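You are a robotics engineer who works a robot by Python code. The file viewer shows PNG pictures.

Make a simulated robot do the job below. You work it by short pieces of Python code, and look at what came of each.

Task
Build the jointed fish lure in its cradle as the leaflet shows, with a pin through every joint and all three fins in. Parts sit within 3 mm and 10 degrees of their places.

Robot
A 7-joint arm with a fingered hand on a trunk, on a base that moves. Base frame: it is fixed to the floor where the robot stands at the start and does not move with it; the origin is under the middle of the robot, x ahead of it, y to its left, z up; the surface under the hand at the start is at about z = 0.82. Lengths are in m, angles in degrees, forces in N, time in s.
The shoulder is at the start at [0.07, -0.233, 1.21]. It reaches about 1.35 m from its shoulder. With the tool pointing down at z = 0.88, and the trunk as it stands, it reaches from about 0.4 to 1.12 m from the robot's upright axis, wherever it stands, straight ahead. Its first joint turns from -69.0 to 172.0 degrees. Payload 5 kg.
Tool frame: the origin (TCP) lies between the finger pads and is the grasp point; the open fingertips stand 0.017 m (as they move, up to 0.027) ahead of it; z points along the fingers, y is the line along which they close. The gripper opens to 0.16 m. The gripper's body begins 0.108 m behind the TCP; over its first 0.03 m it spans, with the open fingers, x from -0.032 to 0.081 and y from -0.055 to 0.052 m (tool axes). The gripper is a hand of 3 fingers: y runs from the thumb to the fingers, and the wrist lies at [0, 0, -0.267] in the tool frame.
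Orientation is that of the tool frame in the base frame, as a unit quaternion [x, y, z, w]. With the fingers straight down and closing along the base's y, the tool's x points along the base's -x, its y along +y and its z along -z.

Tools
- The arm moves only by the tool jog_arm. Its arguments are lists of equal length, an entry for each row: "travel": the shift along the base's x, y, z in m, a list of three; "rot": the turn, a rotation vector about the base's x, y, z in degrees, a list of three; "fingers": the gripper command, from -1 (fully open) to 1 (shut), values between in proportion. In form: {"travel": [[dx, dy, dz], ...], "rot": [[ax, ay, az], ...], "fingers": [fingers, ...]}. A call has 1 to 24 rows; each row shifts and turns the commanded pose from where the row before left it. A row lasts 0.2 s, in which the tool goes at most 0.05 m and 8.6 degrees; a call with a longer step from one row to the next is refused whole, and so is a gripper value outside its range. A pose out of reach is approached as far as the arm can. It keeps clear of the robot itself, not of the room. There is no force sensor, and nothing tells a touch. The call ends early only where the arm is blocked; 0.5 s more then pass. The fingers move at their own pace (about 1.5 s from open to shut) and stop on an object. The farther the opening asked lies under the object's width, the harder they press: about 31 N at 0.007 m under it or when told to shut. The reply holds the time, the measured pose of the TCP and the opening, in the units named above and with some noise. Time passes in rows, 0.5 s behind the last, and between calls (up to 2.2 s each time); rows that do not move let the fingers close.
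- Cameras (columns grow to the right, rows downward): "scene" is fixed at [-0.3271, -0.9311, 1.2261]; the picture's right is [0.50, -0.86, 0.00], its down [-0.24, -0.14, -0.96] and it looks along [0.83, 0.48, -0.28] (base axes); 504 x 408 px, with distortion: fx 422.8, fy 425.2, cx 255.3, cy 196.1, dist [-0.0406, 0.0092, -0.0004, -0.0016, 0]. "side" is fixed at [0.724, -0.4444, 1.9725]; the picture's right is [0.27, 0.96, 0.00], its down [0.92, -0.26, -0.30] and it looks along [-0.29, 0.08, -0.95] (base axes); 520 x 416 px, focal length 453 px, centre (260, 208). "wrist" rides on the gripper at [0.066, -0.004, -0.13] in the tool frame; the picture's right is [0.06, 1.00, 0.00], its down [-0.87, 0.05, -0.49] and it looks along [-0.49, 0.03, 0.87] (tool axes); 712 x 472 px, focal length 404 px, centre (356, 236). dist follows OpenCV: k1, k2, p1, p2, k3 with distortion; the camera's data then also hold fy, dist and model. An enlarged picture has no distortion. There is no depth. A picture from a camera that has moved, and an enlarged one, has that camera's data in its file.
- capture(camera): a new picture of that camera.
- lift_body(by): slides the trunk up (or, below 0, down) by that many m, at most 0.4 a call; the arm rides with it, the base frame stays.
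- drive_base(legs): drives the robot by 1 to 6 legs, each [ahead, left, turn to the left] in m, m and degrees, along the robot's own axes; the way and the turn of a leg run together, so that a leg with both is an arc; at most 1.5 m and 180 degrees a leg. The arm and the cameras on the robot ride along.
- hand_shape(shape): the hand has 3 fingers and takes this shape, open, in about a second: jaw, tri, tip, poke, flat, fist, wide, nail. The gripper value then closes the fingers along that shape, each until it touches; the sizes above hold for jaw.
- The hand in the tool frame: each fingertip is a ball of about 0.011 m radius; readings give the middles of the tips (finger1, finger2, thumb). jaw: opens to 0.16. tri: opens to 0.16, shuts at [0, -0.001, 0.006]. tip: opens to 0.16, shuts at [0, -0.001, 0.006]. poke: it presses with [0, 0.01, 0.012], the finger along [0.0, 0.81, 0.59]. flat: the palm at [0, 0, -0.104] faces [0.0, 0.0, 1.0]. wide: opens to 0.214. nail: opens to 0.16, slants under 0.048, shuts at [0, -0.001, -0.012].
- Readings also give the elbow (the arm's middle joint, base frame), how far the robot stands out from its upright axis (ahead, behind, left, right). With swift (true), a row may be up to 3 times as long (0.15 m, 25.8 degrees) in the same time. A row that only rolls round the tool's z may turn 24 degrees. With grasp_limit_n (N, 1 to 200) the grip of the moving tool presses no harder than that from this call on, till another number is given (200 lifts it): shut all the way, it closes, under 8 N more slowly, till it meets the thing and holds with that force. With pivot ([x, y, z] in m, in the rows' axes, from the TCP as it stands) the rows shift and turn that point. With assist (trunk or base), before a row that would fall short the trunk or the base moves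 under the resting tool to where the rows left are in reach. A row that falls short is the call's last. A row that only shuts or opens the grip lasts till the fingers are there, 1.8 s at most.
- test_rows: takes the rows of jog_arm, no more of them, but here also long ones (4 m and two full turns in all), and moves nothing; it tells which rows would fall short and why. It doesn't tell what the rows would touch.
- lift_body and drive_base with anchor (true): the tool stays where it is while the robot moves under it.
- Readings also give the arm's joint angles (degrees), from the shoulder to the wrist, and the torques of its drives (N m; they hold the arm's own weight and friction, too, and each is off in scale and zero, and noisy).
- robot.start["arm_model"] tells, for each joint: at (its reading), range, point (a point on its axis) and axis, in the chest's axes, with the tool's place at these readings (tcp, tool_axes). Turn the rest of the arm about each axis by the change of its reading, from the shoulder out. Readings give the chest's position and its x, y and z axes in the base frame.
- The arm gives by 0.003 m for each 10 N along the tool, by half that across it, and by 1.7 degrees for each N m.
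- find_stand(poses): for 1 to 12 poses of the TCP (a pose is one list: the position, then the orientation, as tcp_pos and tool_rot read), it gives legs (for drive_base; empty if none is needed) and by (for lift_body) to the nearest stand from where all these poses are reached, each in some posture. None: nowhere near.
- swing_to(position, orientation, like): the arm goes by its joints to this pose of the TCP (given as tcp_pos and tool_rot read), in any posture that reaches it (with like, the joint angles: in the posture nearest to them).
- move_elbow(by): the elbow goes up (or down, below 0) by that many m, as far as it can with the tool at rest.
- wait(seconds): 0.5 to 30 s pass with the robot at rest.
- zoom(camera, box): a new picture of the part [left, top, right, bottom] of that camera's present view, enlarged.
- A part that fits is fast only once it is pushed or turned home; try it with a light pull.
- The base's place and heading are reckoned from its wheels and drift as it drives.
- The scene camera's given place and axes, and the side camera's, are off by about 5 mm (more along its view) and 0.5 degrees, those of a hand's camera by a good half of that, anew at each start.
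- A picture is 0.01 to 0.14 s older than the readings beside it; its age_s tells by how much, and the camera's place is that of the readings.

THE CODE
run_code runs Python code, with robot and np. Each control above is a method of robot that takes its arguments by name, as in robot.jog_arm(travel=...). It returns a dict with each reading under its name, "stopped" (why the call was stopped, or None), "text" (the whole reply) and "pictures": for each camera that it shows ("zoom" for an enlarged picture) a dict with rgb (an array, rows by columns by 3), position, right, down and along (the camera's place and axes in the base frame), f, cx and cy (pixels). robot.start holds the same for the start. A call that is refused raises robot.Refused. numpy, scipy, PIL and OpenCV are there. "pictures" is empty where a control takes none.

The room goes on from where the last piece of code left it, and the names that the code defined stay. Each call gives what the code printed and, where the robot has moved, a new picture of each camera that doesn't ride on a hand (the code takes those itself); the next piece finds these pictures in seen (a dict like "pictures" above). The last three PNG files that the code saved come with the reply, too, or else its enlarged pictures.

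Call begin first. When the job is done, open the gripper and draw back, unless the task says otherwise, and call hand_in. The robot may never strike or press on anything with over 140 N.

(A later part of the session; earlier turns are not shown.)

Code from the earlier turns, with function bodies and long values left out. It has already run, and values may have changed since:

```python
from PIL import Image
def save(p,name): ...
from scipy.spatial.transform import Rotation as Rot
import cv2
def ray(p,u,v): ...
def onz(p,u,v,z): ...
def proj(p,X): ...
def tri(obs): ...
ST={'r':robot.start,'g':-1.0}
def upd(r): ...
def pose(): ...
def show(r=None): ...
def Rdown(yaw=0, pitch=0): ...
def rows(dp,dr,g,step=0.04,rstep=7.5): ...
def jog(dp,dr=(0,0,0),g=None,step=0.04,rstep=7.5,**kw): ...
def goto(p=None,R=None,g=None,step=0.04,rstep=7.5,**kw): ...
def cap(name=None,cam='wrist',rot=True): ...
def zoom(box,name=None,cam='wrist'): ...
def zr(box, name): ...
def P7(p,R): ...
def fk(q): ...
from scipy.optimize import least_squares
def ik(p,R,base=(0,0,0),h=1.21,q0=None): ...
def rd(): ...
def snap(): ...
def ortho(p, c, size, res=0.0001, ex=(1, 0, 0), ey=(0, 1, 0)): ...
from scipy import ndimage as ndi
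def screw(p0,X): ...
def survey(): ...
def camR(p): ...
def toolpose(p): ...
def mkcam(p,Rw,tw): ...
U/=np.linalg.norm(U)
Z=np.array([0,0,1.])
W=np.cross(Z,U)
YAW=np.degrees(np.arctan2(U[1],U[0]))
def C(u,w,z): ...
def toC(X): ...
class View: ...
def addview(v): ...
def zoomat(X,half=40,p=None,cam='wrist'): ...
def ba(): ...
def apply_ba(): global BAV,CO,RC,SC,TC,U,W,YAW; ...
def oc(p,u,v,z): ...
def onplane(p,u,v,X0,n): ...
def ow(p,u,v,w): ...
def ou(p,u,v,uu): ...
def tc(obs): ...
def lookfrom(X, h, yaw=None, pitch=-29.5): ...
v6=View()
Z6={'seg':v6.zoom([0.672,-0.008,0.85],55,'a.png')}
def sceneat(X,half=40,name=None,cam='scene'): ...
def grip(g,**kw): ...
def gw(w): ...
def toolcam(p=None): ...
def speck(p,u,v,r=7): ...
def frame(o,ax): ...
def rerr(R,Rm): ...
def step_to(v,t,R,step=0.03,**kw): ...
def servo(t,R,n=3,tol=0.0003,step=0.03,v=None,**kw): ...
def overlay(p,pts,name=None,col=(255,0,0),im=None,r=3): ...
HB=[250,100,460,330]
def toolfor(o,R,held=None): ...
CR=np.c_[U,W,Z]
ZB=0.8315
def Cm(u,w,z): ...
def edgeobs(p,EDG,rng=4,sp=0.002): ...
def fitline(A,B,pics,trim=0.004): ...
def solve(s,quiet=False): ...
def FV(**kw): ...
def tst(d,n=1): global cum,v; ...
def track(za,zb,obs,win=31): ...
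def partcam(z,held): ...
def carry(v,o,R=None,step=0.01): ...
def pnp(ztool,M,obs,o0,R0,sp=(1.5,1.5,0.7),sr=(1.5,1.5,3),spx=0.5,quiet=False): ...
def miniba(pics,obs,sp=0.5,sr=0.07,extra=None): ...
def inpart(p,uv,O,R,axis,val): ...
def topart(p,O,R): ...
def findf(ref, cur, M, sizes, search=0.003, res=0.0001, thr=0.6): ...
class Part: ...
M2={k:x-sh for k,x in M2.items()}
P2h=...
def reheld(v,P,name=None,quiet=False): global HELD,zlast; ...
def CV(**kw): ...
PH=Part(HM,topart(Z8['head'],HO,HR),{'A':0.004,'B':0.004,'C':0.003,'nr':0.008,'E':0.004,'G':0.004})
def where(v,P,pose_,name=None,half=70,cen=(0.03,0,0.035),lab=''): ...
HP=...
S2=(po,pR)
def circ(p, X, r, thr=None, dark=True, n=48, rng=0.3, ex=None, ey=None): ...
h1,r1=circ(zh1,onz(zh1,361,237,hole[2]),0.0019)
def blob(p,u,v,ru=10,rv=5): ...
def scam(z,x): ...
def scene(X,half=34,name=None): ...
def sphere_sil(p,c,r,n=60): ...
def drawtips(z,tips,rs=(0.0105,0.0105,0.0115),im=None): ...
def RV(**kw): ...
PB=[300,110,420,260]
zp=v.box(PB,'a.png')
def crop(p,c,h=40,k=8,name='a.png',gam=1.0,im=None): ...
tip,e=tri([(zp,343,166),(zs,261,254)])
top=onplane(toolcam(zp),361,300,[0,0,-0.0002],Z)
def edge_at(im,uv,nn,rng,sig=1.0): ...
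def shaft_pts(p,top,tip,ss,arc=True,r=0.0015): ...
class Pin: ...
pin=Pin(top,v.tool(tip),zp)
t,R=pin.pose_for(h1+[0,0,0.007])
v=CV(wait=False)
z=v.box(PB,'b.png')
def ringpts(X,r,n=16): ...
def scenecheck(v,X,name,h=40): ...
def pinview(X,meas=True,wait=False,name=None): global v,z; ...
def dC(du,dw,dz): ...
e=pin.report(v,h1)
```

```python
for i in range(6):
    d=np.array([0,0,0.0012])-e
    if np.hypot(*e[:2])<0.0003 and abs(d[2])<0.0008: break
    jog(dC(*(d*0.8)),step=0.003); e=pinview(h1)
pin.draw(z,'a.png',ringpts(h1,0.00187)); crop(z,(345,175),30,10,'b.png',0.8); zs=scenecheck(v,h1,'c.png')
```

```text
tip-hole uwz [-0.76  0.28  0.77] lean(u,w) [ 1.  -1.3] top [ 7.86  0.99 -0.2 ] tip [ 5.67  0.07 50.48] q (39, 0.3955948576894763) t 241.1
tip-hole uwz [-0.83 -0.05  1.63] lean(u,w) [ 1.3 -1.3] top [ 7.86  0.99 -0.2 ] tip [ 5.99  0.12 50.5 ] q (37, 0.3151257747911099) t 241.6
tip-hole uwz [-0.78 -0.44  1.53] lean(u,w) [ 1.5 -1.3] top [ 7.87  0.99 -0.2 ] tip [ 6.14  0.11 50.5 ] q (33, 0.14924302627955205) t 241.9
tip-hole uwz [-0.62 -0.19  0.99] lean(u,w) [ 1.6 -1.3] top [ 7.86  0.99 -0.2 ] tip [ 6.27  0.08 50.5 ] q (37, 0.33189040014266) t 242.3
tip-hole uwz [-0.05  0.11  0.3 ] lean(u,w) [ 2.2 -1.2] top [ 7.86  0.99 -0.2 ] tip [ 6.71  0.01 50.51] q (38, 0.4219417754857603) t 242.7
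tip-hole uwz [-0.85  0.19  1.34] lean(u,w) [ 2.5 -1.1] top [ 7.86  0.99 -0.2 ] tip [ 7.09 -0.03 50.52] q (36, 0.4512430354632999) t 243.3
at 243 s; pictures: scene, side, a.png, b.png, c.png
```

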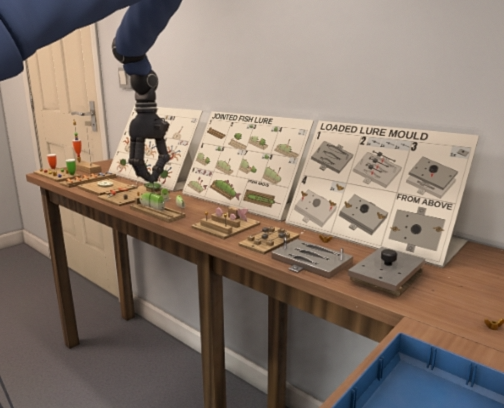

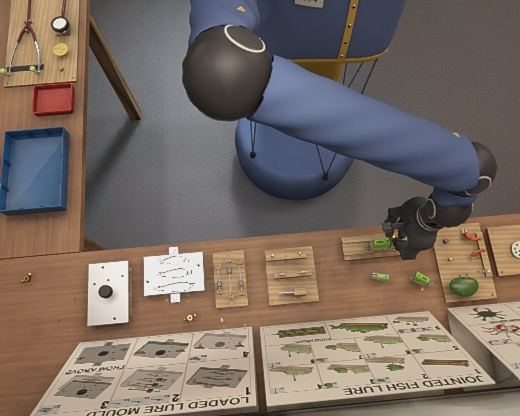

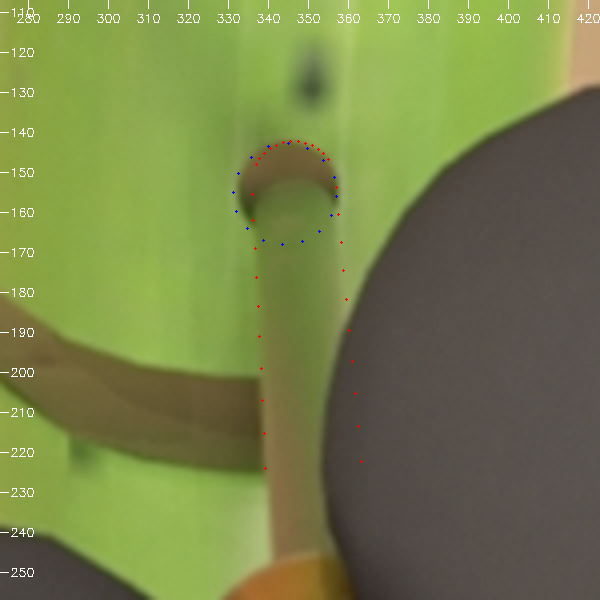

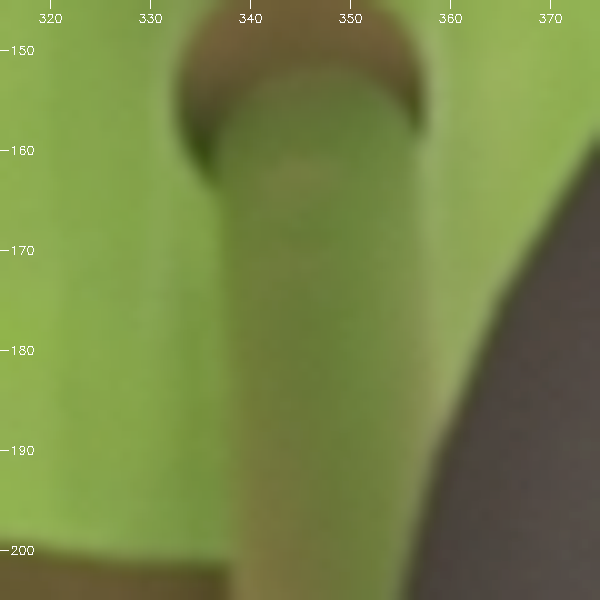

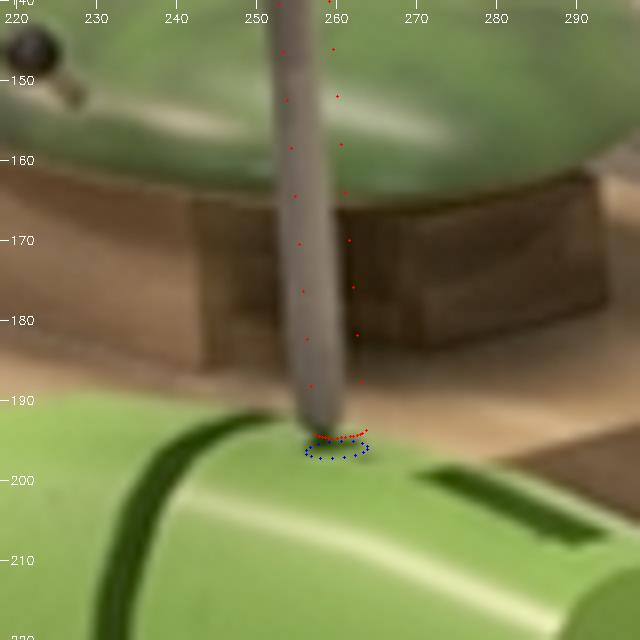

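```python
pin.tip=np.array([0.00575,0.00005,0.05049]); e=pin.report(v,h1)
jog(dC(-0.0004,-0.0002,0)); e=pinview(h1,meas=False)
jog(dC(-e[0]*0.7,-e[1]*0.7,-0.004),step=0.001); e=pinview(h1,meas=False,name='a.png')
print(track(pin.ref,z,{'t':pin.uv0},win=45),proj(toolcam(z),pin.top)); save(z,'b.png'); zs=scenecheck(v,h1,'c.png')
```

```text
tip-hole uwz [0.49 0.27 1.3 ] lean(u,w) [ 1.  -1.2] top [ 7.86  0.99 -0.2 ] tip [ 5.75  0.05 50.49] q (36, 0.4512430354632999) t 243.3
tip-hole uwz [ 0.17 -0.03  2.17] lean(u,w) [ 0.9 -1.2] top [ 7.86  0.99 -0.2 ] tip [ 5.75  0.05 50.49] q (36, 0.4512430354632999) t 243.6
tip-hole uwz [ 0.41 -0.54 -1.64] lean(u,w) [ 1.1 -1.2] top [ 7.86  0.99 -0.2 ] tip [ 5.75  0.05 50.49] q (36, 0.4512430354632999) t 244.8
{'t': (np.float64(356.68829724192614), np.float64(298.91870517283667))} [356.9123 298.8547]
at 245 s; pictures: scene, side, a.png, b.png, c.png
```

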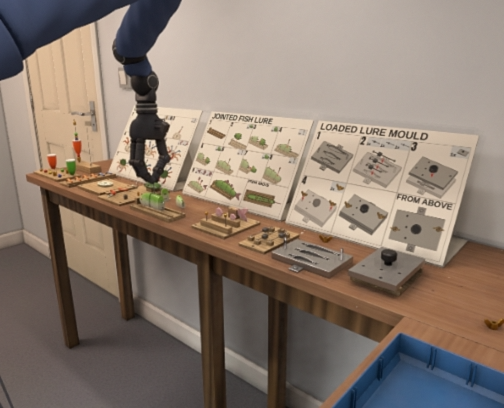

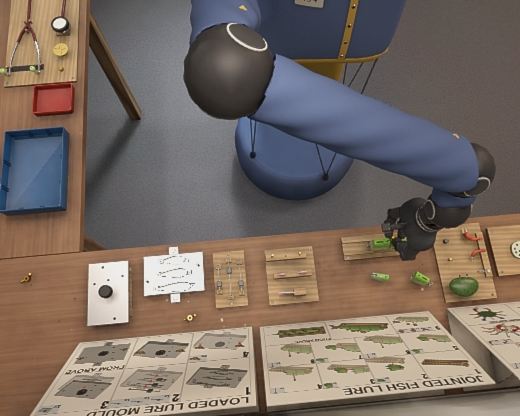

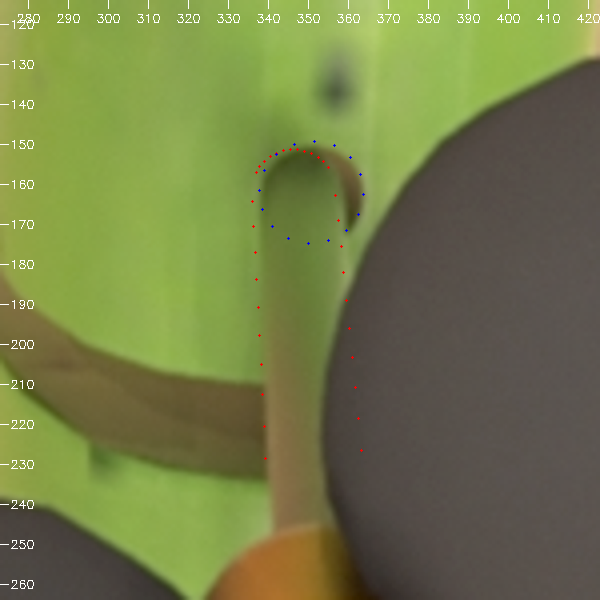

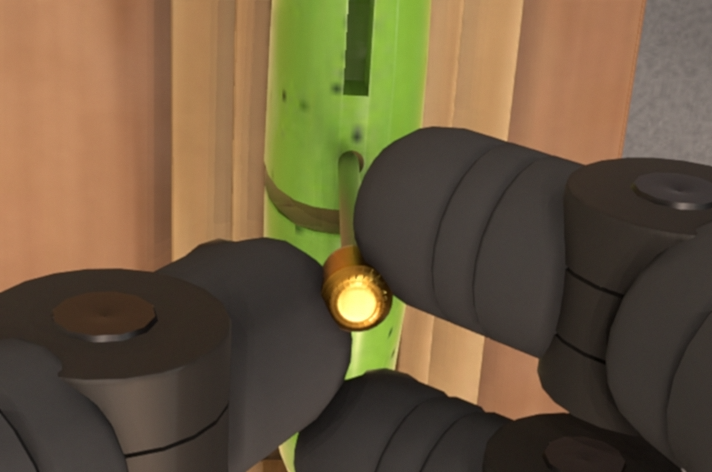

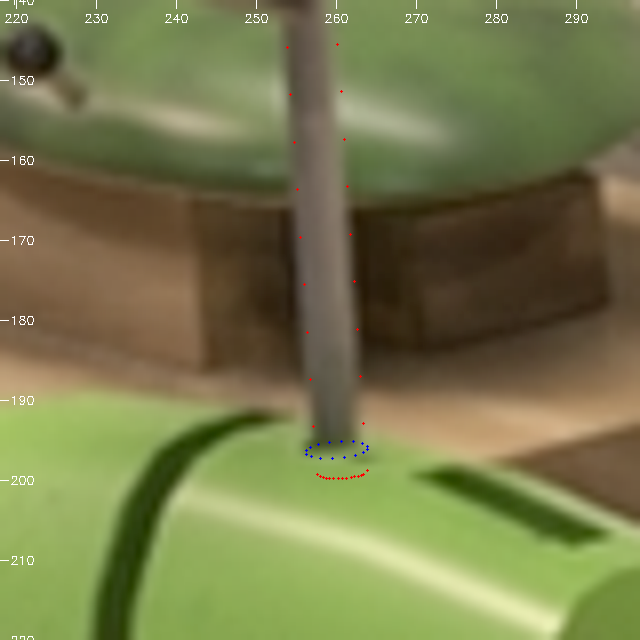

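```python
def feed(X,dz,step=0.002,gain=0.8):
    global v,z
    e=toC(v.world(pin.top))-toC(X)
    jog(dC(-e[0]*gain,-e[1]*gain,-dz),step=step); v=CV(wait=False); z=v.box(PB)
    o=track(pin.ref,z,{'t':pin.uv0},win=45); slip=None
    if 't' in o: slip=np.array(o['t'])-proj(toolcam(z),pin.top)
    e=toC(v.world(pin.top))-toC(X)
    print('top-hole',(e*1e3).round(2),'depth',round((pin.L-e[2])*1e3,1),'slip px',None if slip is None else slip.round(1))
    return slip,e
for i in range(5):
    slip,e=feed(h1,0.005 if i<2 else 0.007)
    if slip is None or abs(slip[1])>5: break
save(z,'a.png'); scene(h1,34,'b.png');
```

```text
top-hole [ 1.19  0.05 43.05] depth 7.7 slip px [0.5 0.3]
top-hole [ 0.52 -0.17 39.01] depth 11.7 slip px [ 0.4 -0. ]
top-hole [-0.6   0.2  31.63] depth 19.1 slip px [ 0.  -0.6]
top-hole [-0.64  0.31 23.91] depth 26.8 slip px [ 0.2 -0.5]
top-hole [ 0.53  0.21 17.52] depth 33.2 slip px [ 0.2 -0.1]
at 250 s; pictures: scene, side, a.png, b.png
```

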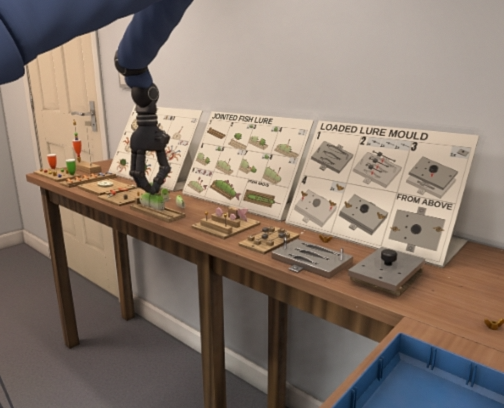

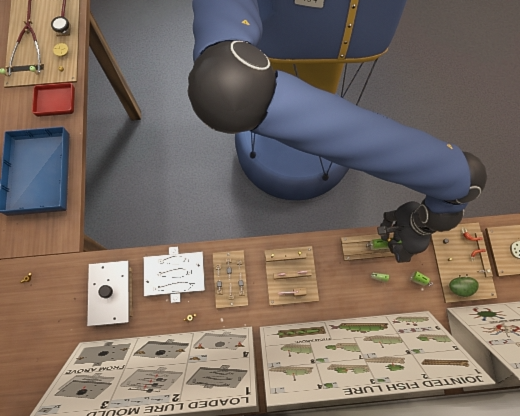

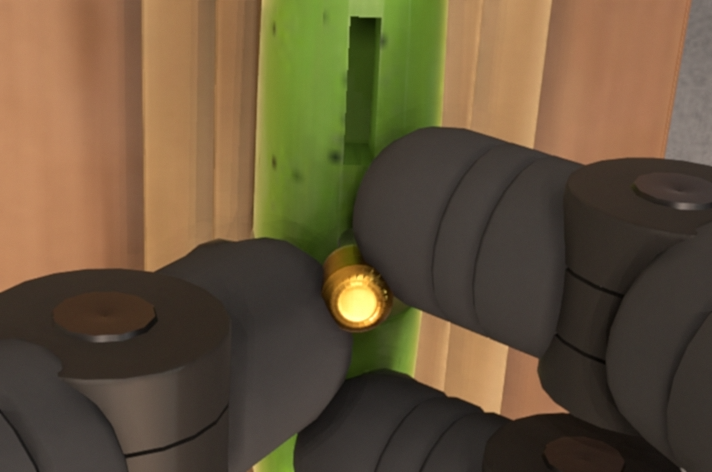

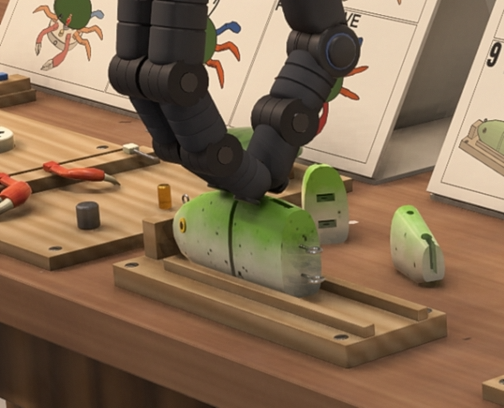

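```python
grip(gw(0.014)); rd(); show(); 
jog([0,0,0.025],step=0.008); v=CV(); z=v.zoom(h1,45,'a.png'); zs=scene(h1,34,'b.png')
overlay(zs,[h1+[0,0,0.008],h1],'b.png',r=1); crop(zs,proj(zs,h1+[0,0,0.005]),30,10,'c.png',0.8); print(proj(zs,h1),proj(zs,h1+[0,0,0.008]))
```

```text
t 251.6 tcp [0.5623, -0.0578, 0.8933] x [-0.1776 -0.9823  0.0604] z [-0.0501 -0.0523 -0.9974] w 0.0144 tips [[0.0157, 0.0182, 0.0079], [-0.015, 0.0175, 0.0071], [0.0002, -0.0191, 0.0047]] q [116.3, 0.6, -118.1, 100.0, -62.0, 23.6, 3.2]
[260.1073 196.2648] [258.9193 180.6187]
at 253 s; pictures: scene, side, a.png, b.png, c.png
```

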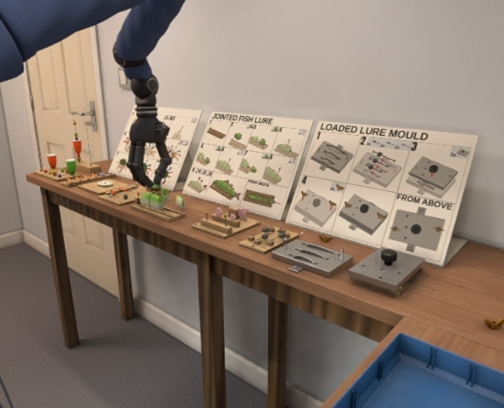

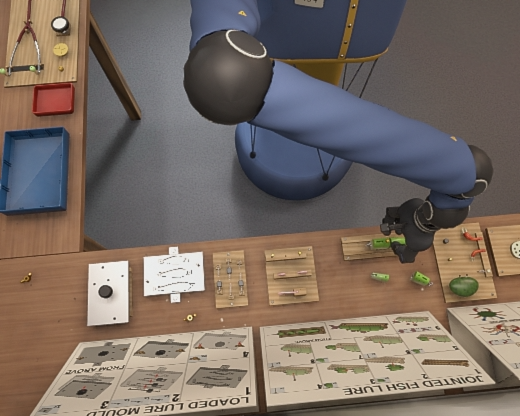

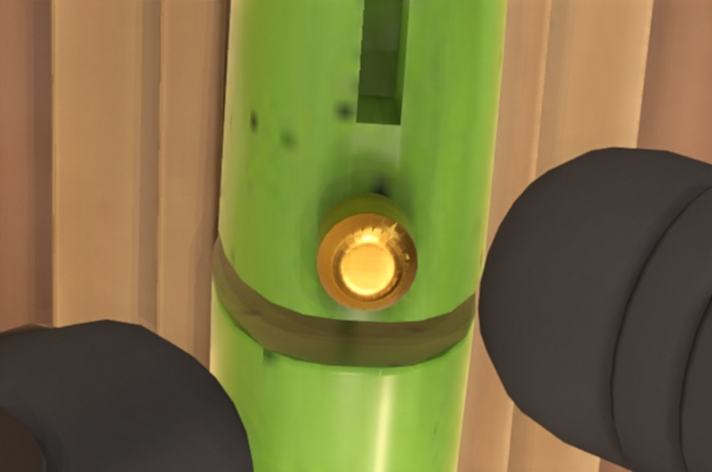

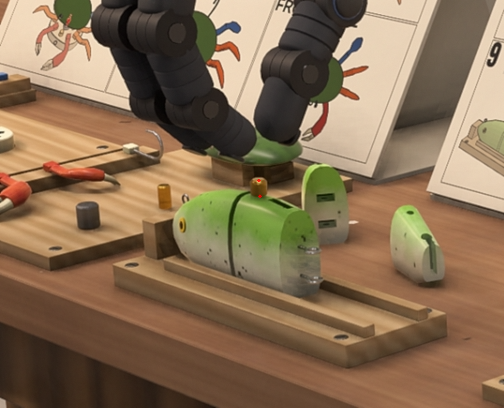

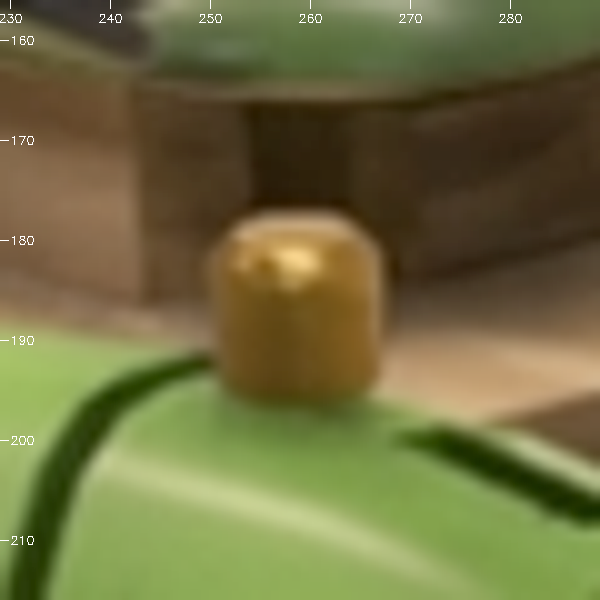

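```python
def pintop(v,guess,name=None):
    z=v.zoom(guess,40); X,r=circ(z,guess-[0,0,0.0018],0.004,dark=True,rng=0.15)
    return z,X,r
ptop=onz(z,367,265,h1[2]+0.0089); print(toC(ptop)*1e3)
TH=np.array([0,-0.0191,0.0047+0.0115])
R=Rdown(YAW); t=ptop-R.apply(TH)
v=servo(t+[0,0,0.006],R,n=2,tol=0.0007,step=0.01,v=v,use=['c1','c2','c3','c4','k1'])
zs0=scene(h1,34); a0=crop(zs0,(259,180),30,10,'a.png',0.8)
step_to(v,t+[0,0,-0.002],R,step=0.002); v=CV(); print((toC(v.t)-toC(t))*1e3,ST['r']['fingertips'],ST['r']['joint torques'])
zs1=scene(h1,34); crop(zs1,(259,180),30,10,'b.png',0.8)
jog([0,0,0.02],step=0.005); rd(); zs2=scene(h1,34); crop(zs2,(259,180),30,10,'c.png',0.8); print(ST['r']['joint torques'])
```

```text
[  7.0158  -0.7496 886.2008]
err uwz [-1.26 -0.6   0.72] rot [-0.02 -0.02 -0.14] ['c2', 'k1']
err uwz [0.2  0.45 0.74] rot [-0.03 -0.   -0.14] ['c2', 'k1']
[ 0.786  -0.905   2.0151] [[0.0157, 0.0182, 0.0079], [-0.015, 0.0175, 0.0071], [0.0007, -0.0185, 0.0049]] [42.13, 3.61, 8.54, 1.49, 0.57, 0.42, 0.14]
[50.54, 6.37, 13.33, -1.93, 0.27, 0.05, 0.05]
at 260 s; pictures: scene, side, a.png, b.png, c.png
```

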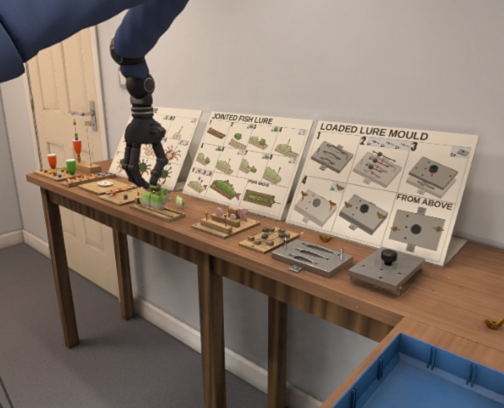

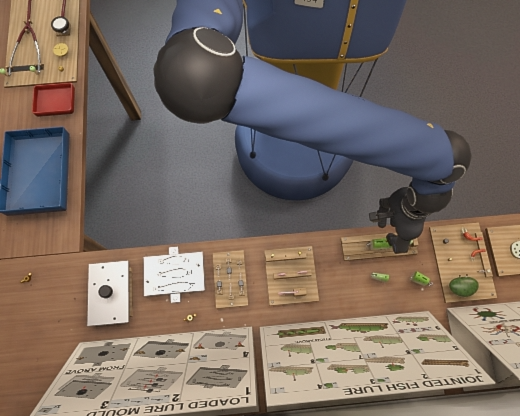

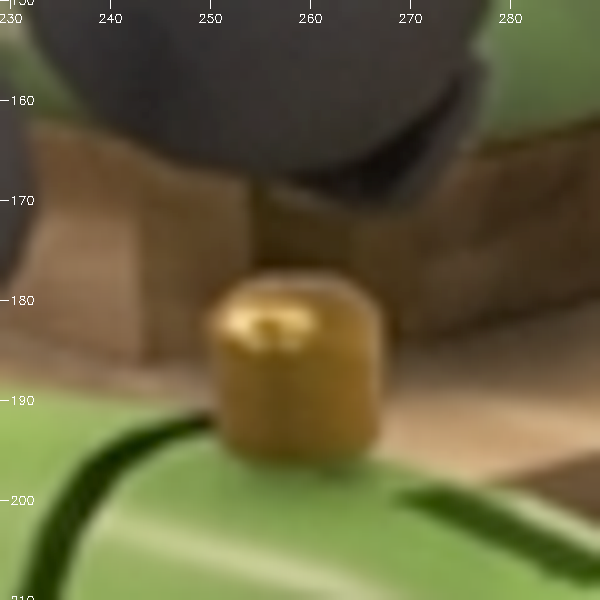

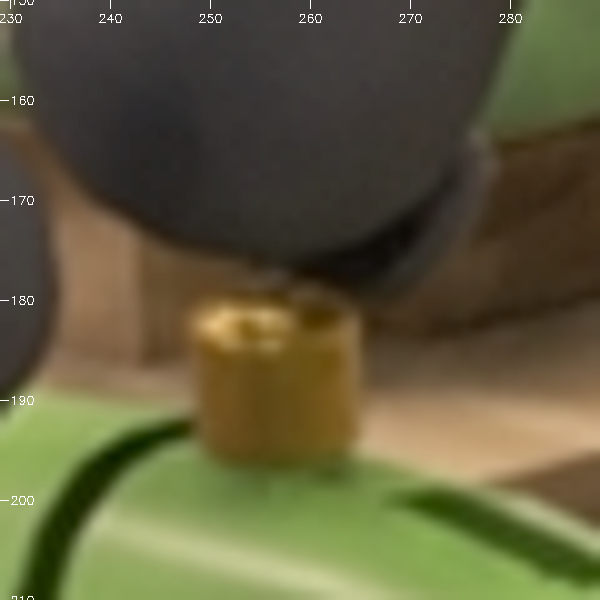

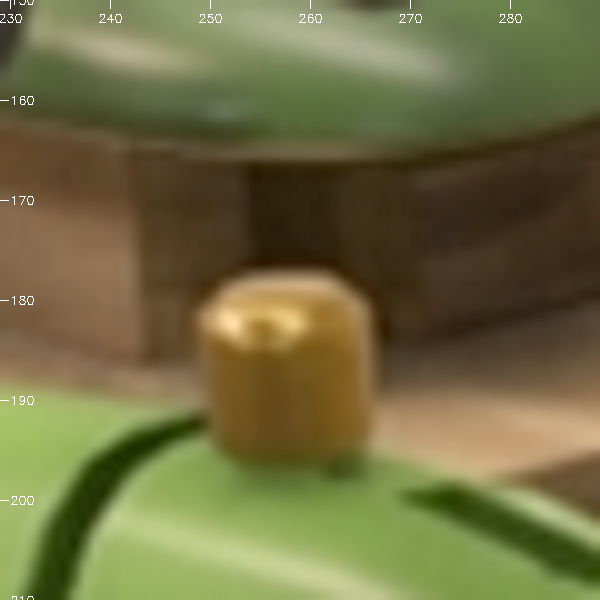

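```python
jog([0,0,0.07]); upd(robot.hand_shape(shape='jaw')); grip(gw(0.038),grasp_limit_n=10)
S3c=onz(v6.p,312,243,0.85); print(toC(S3c))
Y3=YAW+149
p0,R0=pose()
print(robot.test_rows(travel=[list(S3c+[0,0,0.1]-p0)],rot=[[0,0,149]],fingers=[0.5])['text'])
goto(S3c+[0,0,0.11],Rdown(YAW+75)); goto(S3c+[0,0,0.09],Rdown(Y3)); va=View(); show()
ZA=va.zoom(S3c,60,'a.png'); save(va.p,'c.png')
ax3=np.array([np.cos(np.radians(Y3)),np.sin(np.radians(Y3)),0])
goto(S3c+[0,0,0.075]-ax3*0.055,Rdown(Y3)); vb=View(); ZBb=vb.zoom(S3c,60,'b.png')
```

```text
[ 0.085  -0.0954  0.85  ]
every row is in reach
fingertips at the last pose, as now bent (base frame): [[0.699, -0.016, 0.943], [0.679, -0.038, 0.943], [0.643, 0.013, 0.944]]
view ['c1', 'c3', 'r1', 'k1'] {'bl': 72, 'br': 13, 'rl': 66, 'rr': 8, 'fl': 6, 'fr': 5, 'e1': 3, 'e2': 3, 'e3': 10, 'kn': 80, 'kr': 38, 'rk1': 27, 'rk2': 65, 'rk3': 3} corr [-0.41  0.24  0.22 -0.06 -0.13  0.06] sd [0.12 0.1  0.14] tcp(u,w,z) [ 84.28 -95.14 940.86]
t 271.9 tcp [0.6678, -0.0075, 0.9404] x [0.6557 0.7551 0.0002] z [ 0.0035 -0.0028 -1.    ] w 0.038 tips [[0.015, 0.0296, 0.007], [-0.0145, 0.0287, 0.0052], [-0.0004, -0.0306, 0.0051]] q [124.4, -9.3, -129.2, 86.2, -46.6, 36.0, -145.7]
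view ['c3', 'k1'] {'bl': 88, 'br': 16, 'rl': 77, 'rr': 9, 'e1': 3, 'e2': 3, 'e3': 10, 'kn': 63, 'kr': 43, 'rk2': 39, 'rk3': 8} corr [ 0.06  0.1  -0.11 -0.09 -0.04  0.04] sd [0.14 0.08 0.17] tcp(u,w,z) [ 130.87 -121.58  925.  ]
at 273 s; pictures: scene, side, a.png, c.png, b.png
```

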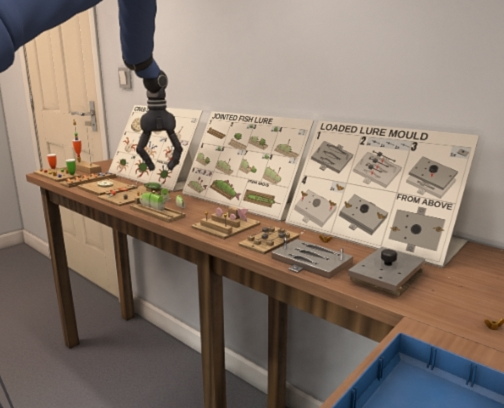

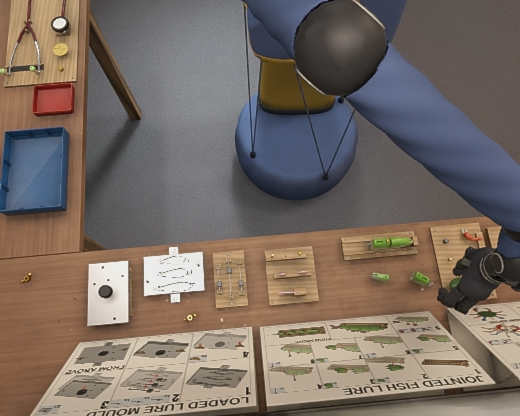

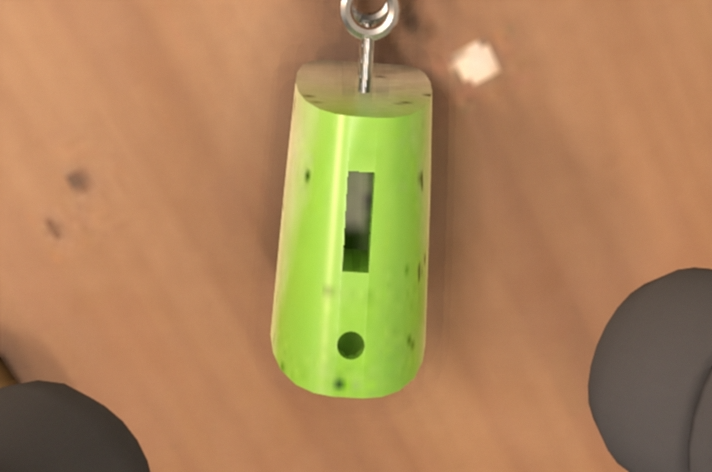

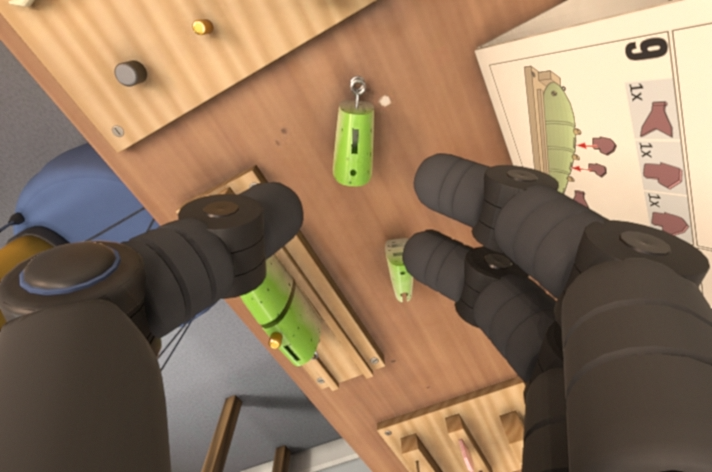

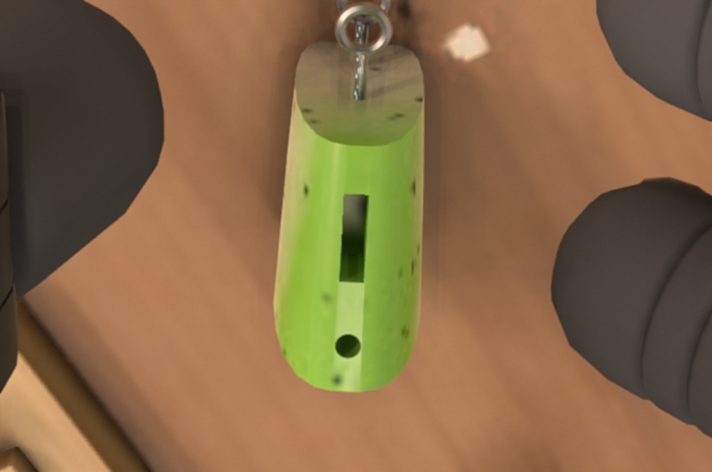

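```python
pics=[ZA,ZBb,Z6['seg']]
o={'ru':[(370,11),(363,29),(296,402)],'root':[(365,92),(359,98),None],'hole':[(350.5,345),(348,346),(456.5,193.5)],
's_rl':[(348,171.5),(344,194.5),(367,344)],'s_rr':[(374.5,172.5),(368.5,195),(342,328)],'s_fl':[(343,271),(339.5,281.5),(424,267)],'s_fr':[(368.5,272),(363.5,282),(399,250)]}
o['S1']=[speck(p,*uv,r=8) for p,uv in zip(pics,[(339,384),(336,380),(492,162)])]
o['S2']=[speck(p,*uv,r=7) for p,uv in zip(pics,[(307,176),(306,190),(418,344)])]
F3,cs=miniba(pics,o,sp=0.15,sr=0.03)
ax=F3['hole']-F3['ru']; o_=F3['ru']+0.0111*ax*[1,1,0]/np.linalg.norm(ax[:2]);o_[2]=0.82
O3,R3=frame(o_,ax); M3={k:(X-O3)@R3 for k,X in F3.items()}; print({k:(x*1000).round(1) for k,x in M3.items()})
yaw3=np.degrees(np.arctan2(R3[1,0],R3[0,0]))%360; print(toC(O3),yaw3-YAW)
print('bottom',inpart(cs[0],(390,65),O3,R3,2,0),inpart(cs[1],(385,43),O3,R3,2,0),'rear w',inpart(cs[1],(295,85),O3,R3,0,0),inpart(cs[1],(424,85),O3,R3,0,0),'top',inpart(cs[1],(358,145.5),O3,R3,0,0),inpart(cs[0],(360,117),O3,R3,0,0))
print('front top',inpart(cs[0],(347,398),O3,R3,0,0.036),inpart(cs[2],(476,148),O3,R3,0,0.036),'front bottom',inpart(cs[2],(520,73),O3,R3,2,0))
print('slots',[inpart(cs[2],uv,O3,R3,0,0.036) for uv in [(466,91),(531,133),(473,70),(534,108)]])
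for i,uv in enumerate([(308,111),(399,116),(377,69)]):
    M3['f%d'%i]=(onplane(cs[1],*speck(ZBb,*uv,r=6),O3,R3[:,0])-O3)@R3
P3=Part(M3,topart(cs[1],O3,R3),{'hole':0.006,'s_rl':0.004,'s_rr':0.004,'s_fl':0.004,'s_fr':0.004,'S1':0.003,'S2':0.003,'f0':0.003,'f1':0.003,'f2':0.003})
```

```text
[[-0.04  0.06  0.01  0.01  0.01 -0.  ]
 [ 0.11 -0.1  -0.   -0.02 -0.02  0.  ]
 [-0.05  0.03 -0.01  0.    0.01  0.01]]
{'ru': np.float64(1.2), 'root': np.float64(0.6), 'hole': np.float64(0.5), 's_rl': np.float64(0.5), 's_rr': np.float64(0.4), 's_fl': np.float64(0.4), 's_fr': np.float64(0.5), 'S1': np.float64(0.2), 'S2': np.float64(0.2)}
{'ru': array([-11.1,  -0. ,  19.5]), 'root': array([-0.2,  0. , 19.4]), 'hole': array([28.8, -0. , 41.6]), 's_rl': array([ 6.6, -1.8, 36.6]), 's_rr': array([ 6.6,  1.7, 36.4]), 's_fl': array([19.1, -1.7, 39.7]), 's_fr': array([19.1,  1.7, 39.5]), 'S1': array([34.2, -1.3, 42.7]), 'S2': array([ 8.6, -7.2, 32.4])}
[ 0.1002 -0.1042  0.82  ] 148.78220905286253
bottom [-0.2  4.   0. ] [-0.6  4.   0. ] rear w [-0.  -9.6 15.8] [-0.   9.7 13.4] top [-0.  -0.2 34.3] [ 0.  -0.7 34. ]
front top [36.  -0.1 43.1] [36.   1.7 49.2] front bottom [37.3 -1.3  0. ]
slots [array([36. ,  4.7, 25.3]), array([36. , -4.6, 24.6]), array([36. ,  4.6, 10.7]), array([36. , -4.7,  9. ])]
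at 273 s; pictures: none, as the robot has not moved
```

```python
def approach(P,O,R,G,yaw,hs=(0.05,0.018,0.0),use=None,name='a.png'):
    global v,z
    goto(O+R@G+[0,0,hs[0]],Rdown(yaw))
    for h in hs[1:]+(None,):
        v=View(quiet=True,use=use or ['k1','c1','c3']); z=v.zoom(O+R@[0.015,0,0.025],100)
        O,R=P.locate(z,O,R,sp=(1,1,0.3),sr=(.2,.2,1),quiet=True,name=name); print(P.n,'tcp in part',((v.t-O)@R*1000).round(2),'part',(toC(O)*1e3).round(1))
        if h is not None: step_to(v,O+R@G+[0,0,h],Rdown(yaw),step=0.008)
    return O,R
G3=np.array([0.018,0.0005,0.025])
O3b,R3b=approach(P3,O3,R3,G3,yaw3); save(v.p,'b.png'); scene(S3c,36,'c.png');
```

```text
10 tcp in part [19.98  0.41 75.99] part [ 100.3 -104.3  820.3]
10 tcp in part [16.51 -0.15 41.77] part [ 100.4 -104.4  820.4]
10 tcp in part [16.85  0.59 25.51] part [ 100.4 -104.4  820.3]
at 278 s; pictures: scene, side, a.png, b.png, c.png
```

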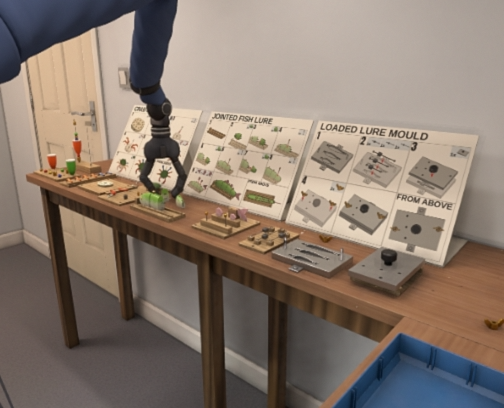

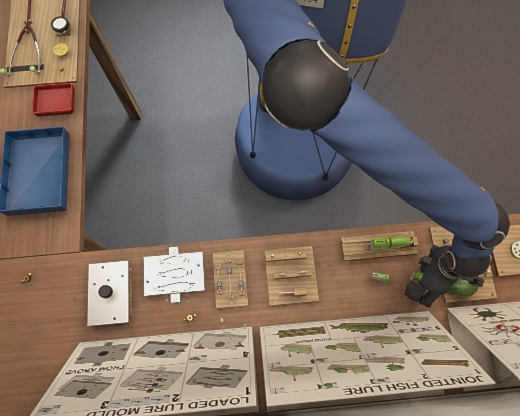

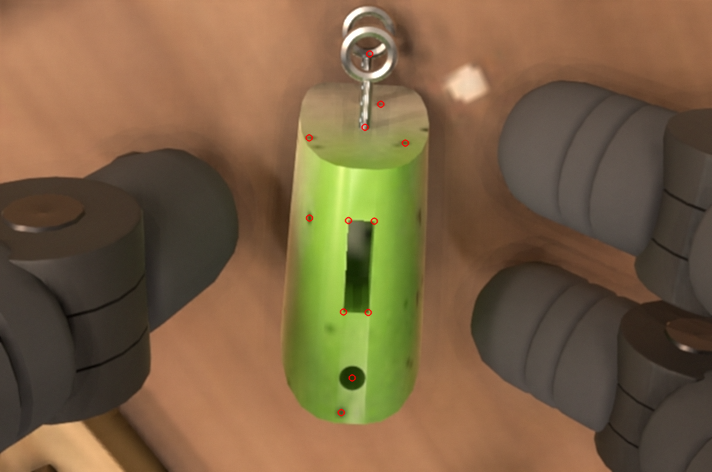

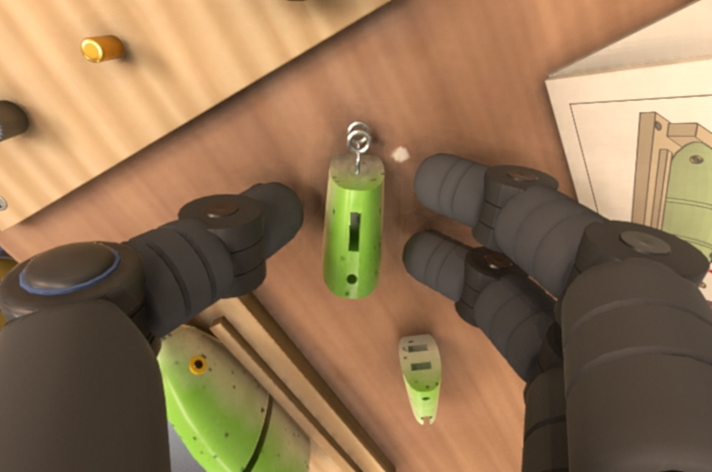

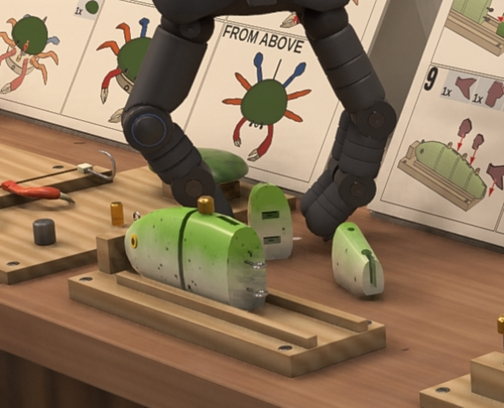

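```python
ZT_front=v.zoom(C(-0.01,-0.083,0.84),55)
jog(R3b@[0.0013,0,-0.0003]); grip(gw(0.028)); grip(1.0,grasp_limit_n=7); v=View(quiet=True,use=['k1']); z=v.box(HB)
Oc,Rc=P3.locate(z,O3b,R3b,search=0.004,sp=(1.5,3,0.3),sr=(2,.7,3),name='a.png'); HELD=(v.tool(Oc),v.R.T@Rc); print(HELD); show()
jog([0,0,0.03],step=0.008); v=View(loc=False,wait=False); z=v.box(HB)
HELD=P3.locate(toolcam(z),*HELD,search=0.003,sp=(.7,1,0.3),sr=(1.5,1,1.5),name='b.png'); print(HELD); show(); H0=HELD
```

```text
pnp [ 0.18  0.89  0.23  0.73 -0.18 -1.03] sd [0.13 0.12 0.18 0.28 0.22 0.23] res {'hole': [0.0, -0.2], 's_rl': [-0.6, 0.0], 's_rr': [0.6, -0.1], 's_fl': [-0.4, -0.0], 's_fr': [-0.2, -0.0], 'S1': [0.3, -0.1], 'f0': [0.4, 0.2], 'f1': [0.1, 0.3], 'f2': [-0.3, -0.0]}
(array([0.0177, 0.0006, 0.025 ]), array([[-0.9999, -0.0162, -0.0003],
       [-0.0162,  0.9997, -0.0171],
       [ 0.0006, -0.0171, -0.9999]]))
t 280.7 tcp [0.6659, -0.006, 0.845] x [ 0.6624  0.7492 -0.0018] z [-0.0018 -0.0008 -1.    ] w 0.0179 tips [[0.015, 0.0198, 0.0068], [-0.0149, 0.0205, 0.0056], [0.0002, -0.0207, 0.0045]] q [116.5, -10.0, -130.1, 85.0, -47.1, 29.3, -146.1]
pnp [ 0.05  0.07  0.02  0.14 -0.13  0.07] sd [0.14 0.13 0.18 0.28 0.23 0.23] res {'hole': [0.0, -0.1], 's_rl': [-0.7, -0.0], 's_rr': [0.4, -0.2], 's_fl': [-0.5, -0.0], 's_fr': [-0.3, 0.0], 'S1': [0.4, 0.1], 'f0': [0.5, 0.1], 'f1': [0.2, 0.3], 'f2': [-0.3, -0.2]}
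(array([0.0176, 0.0007, 0.025 ]), array([[-0.9999, -0.0151,  0.002 ],
       [-0.0151,  0.9997, -0.0196],
       [-0.0018, -0.0196, -0.9998]]))
t 281.9 tcp [0.667, -0.0078, 0.8752] x [ 0.6624  0.7492 -0.0018] z [-0.0018 -0.0008 -1.    ] w 0.0179 tips [[0.015, 0.0198, 0.0068], [-0.0149, 0.0205, 0.0056], [0.0002, -0.0207, 0.0045]] q [118.6, -9.5, -129.1, 85.4, -47.8, 31.1, -146.3]
at 282 s; pictures: scene, side, a.png, b.png
```

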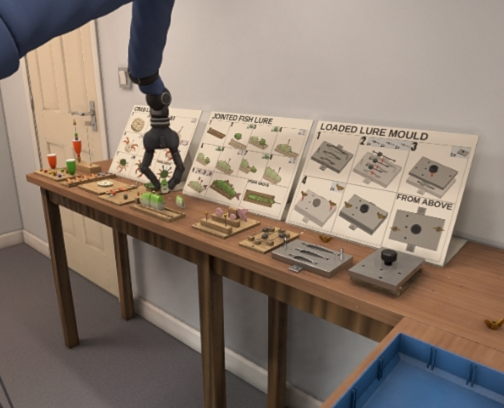

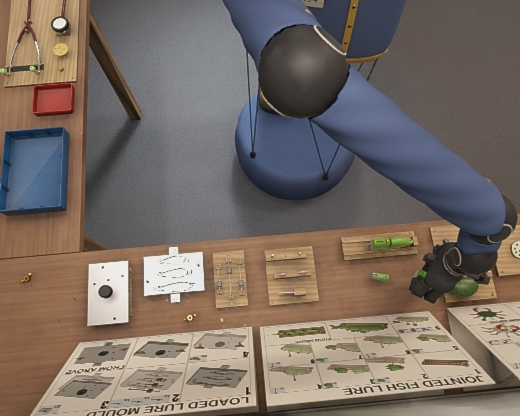

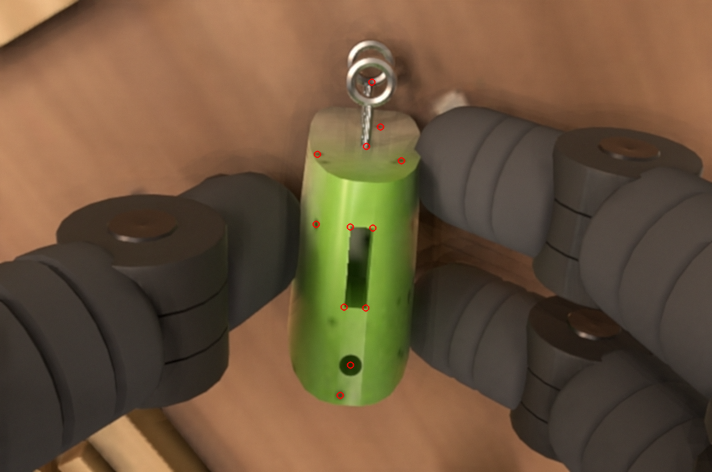

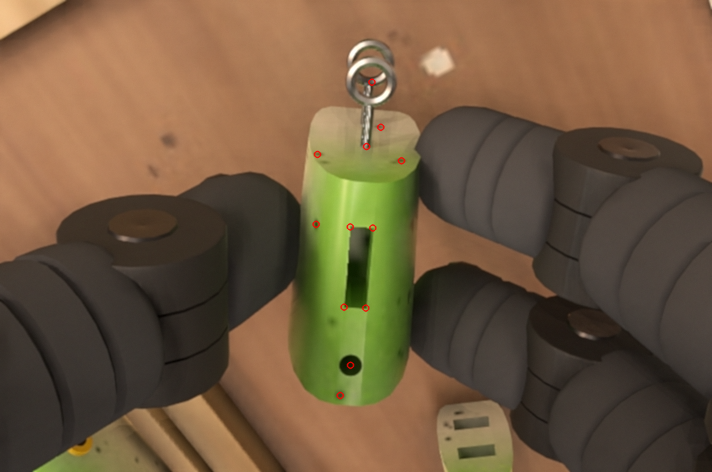

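```python
jog([0,0,0.075],step=0.03)
t,R=toolfor(C(-0.081,0,ZB),CR)
goto(C(0.0,-0.04,0.96),Rdown(YAW+75)); goto(t+[0,0,0.09],R); goto(t+[0,0,0.055],R)
v=CV(); reheld(v,P3)
P2c=Part(M2,P2h.ref,{'s_rl':0.004,'s_rr':0.004,'s_fl':0.004,'s_fr':0.004,'f0':0.004,'f1':0.003,'f2':0.003,'f3':0.003})
carry(v,C(-0.081,-0.0004,ZB+0.010)); v=CV(); reheld(v,P3,'a.png'); save(v.p,'b.png')
S2=where(v,P2c,S2,'c.png',cen=(0.015,0,0.04),lab='seg2',half=60); HP=where(v,PH,HP,lab='head')
```

```text
9 part uwz [-83.26  -0.4  884.6 ] rot [-0.48  0.04 -0.48] slip [-0.08 -0.02  0.1 ] [-0.4 -0.1 -0.5] t 289.1
8 part uwz [-79.37   1.32 841.78] rot [-0.39 -0.06 -0.29] slip [-0.05 -0.01  0.04] [-0.4 -0.2 -0.7] t 291.0
seg2 7 uwz [-23.56   0.06 831.52] rot [ 0.11 -0.03 -1.32]
head 3 uwz [ 19.28  -0.94 831.5 ] rot [ 0.    0.   -0.04]
at 291 s; pictures: scene, side, a.png, b.png, c.png
```

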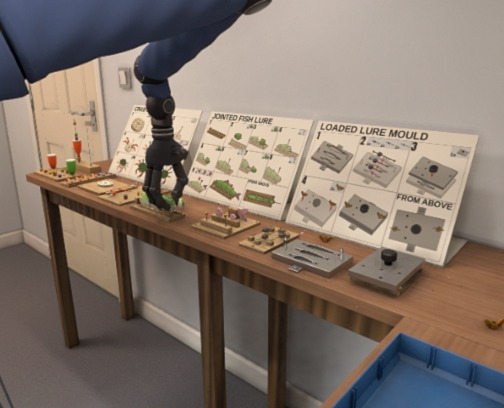

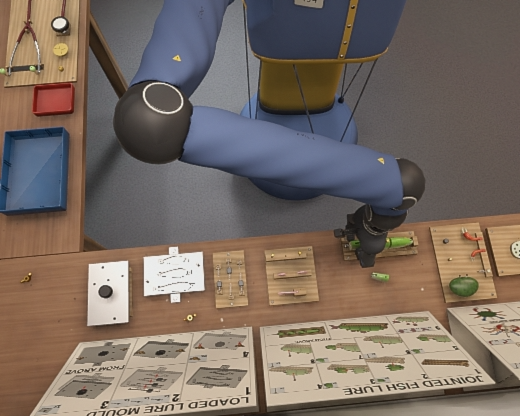

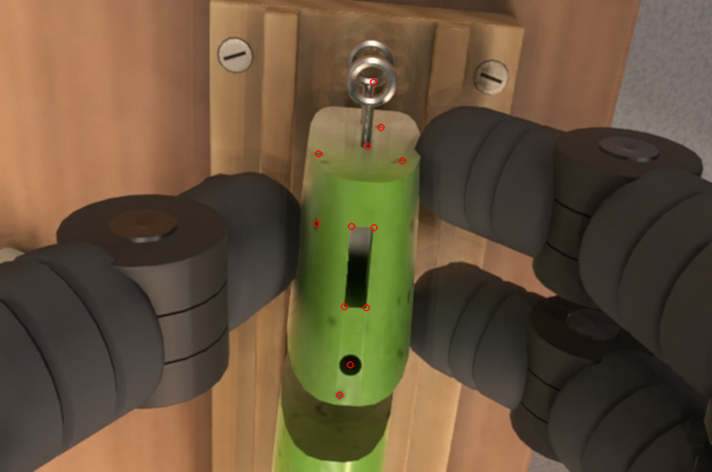

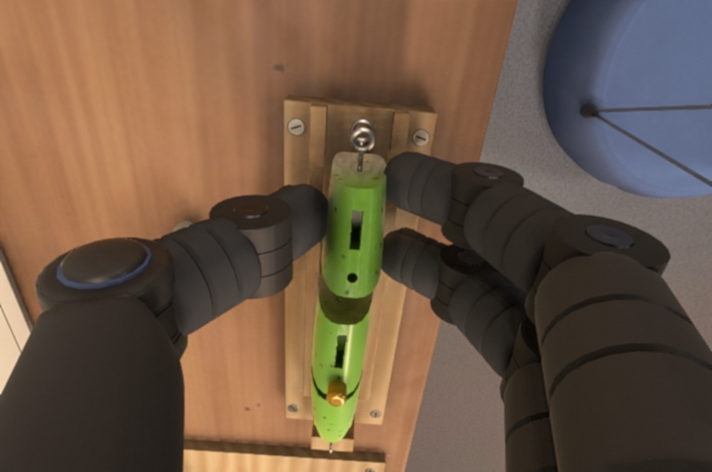

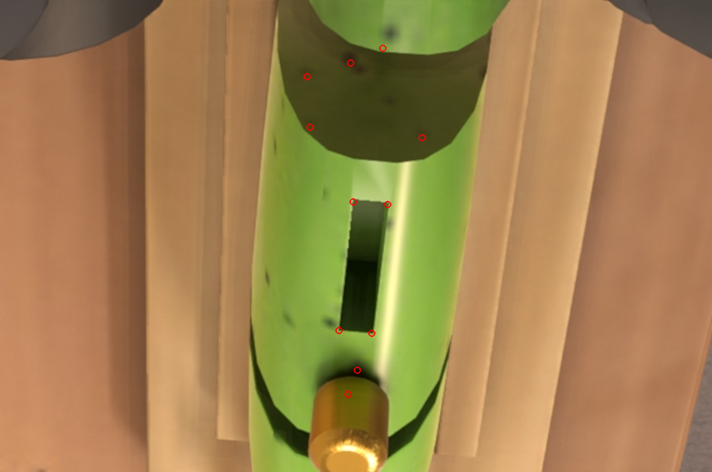

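```python
for uu,zz in ((-0.079,0.003),(-0.078,0.0004),(-0.074,0.0003),(-0.070,0.0003)):
    carry(v,C(uu,0.0001,ZB+zz),step=0.0025); v=CV(); po,pR=reheld(v,P3,'a.png'); s2=where(v,P2c,S2,'b.png',cen=(0.015,0,0.04),lab='   seg2',half=60)
    if abs(toC(s2[0])[0]-toC(S2[0])[0])>0.0005: break
scene(C(-0.04,0,0.85),34,'c.png');
```

```text
8 part uwz [-78.21   1.12 834.92] rot [ 0.5  -0.16  0.31] slip [-0.06 -0.03  0.08] [-0.4 -0.2 -0.6] t 292.4
   seg2 7 uwz [-23.48  -0.02 831.52] rot [ 0.08 -0.05 -1.18]
8 part uwz [-77.77   0.15 832.11] rot [0.18 0.09 0.06] slip [-0.15 -0.   -0.17] [-0.4 -0.3 -0.5] t 294.0
   seg2 7 uwz [-23.51  -0.03 831.52] rot [ 0.09 -0.06 -1.24]
8 part uwz [-74.68  -1.54 832.33] rot [-0.02  0.11 -0.01] slip [ 0.03  0.02 -0.2 ] [-0.3  0.  -0.6] t 295.1
   seg2 7 uwz [-23.47  -0.02 831.52] rot [ 0.12 -0.06 -1.11]
8 part uwz [-70.38   0.27 832.33] rot [-0.01  0.11  0.09] slip [-0.02 -0.04 -0.22] [-0.2  0.  -0.5] t 296.4
   seg2 6 uwz [-23.45  -0.05 831.52] rot [ 0.06 -0.07 -1.11]
at 296 s; pictures: scene, side, a.png, b.png, c.png
```

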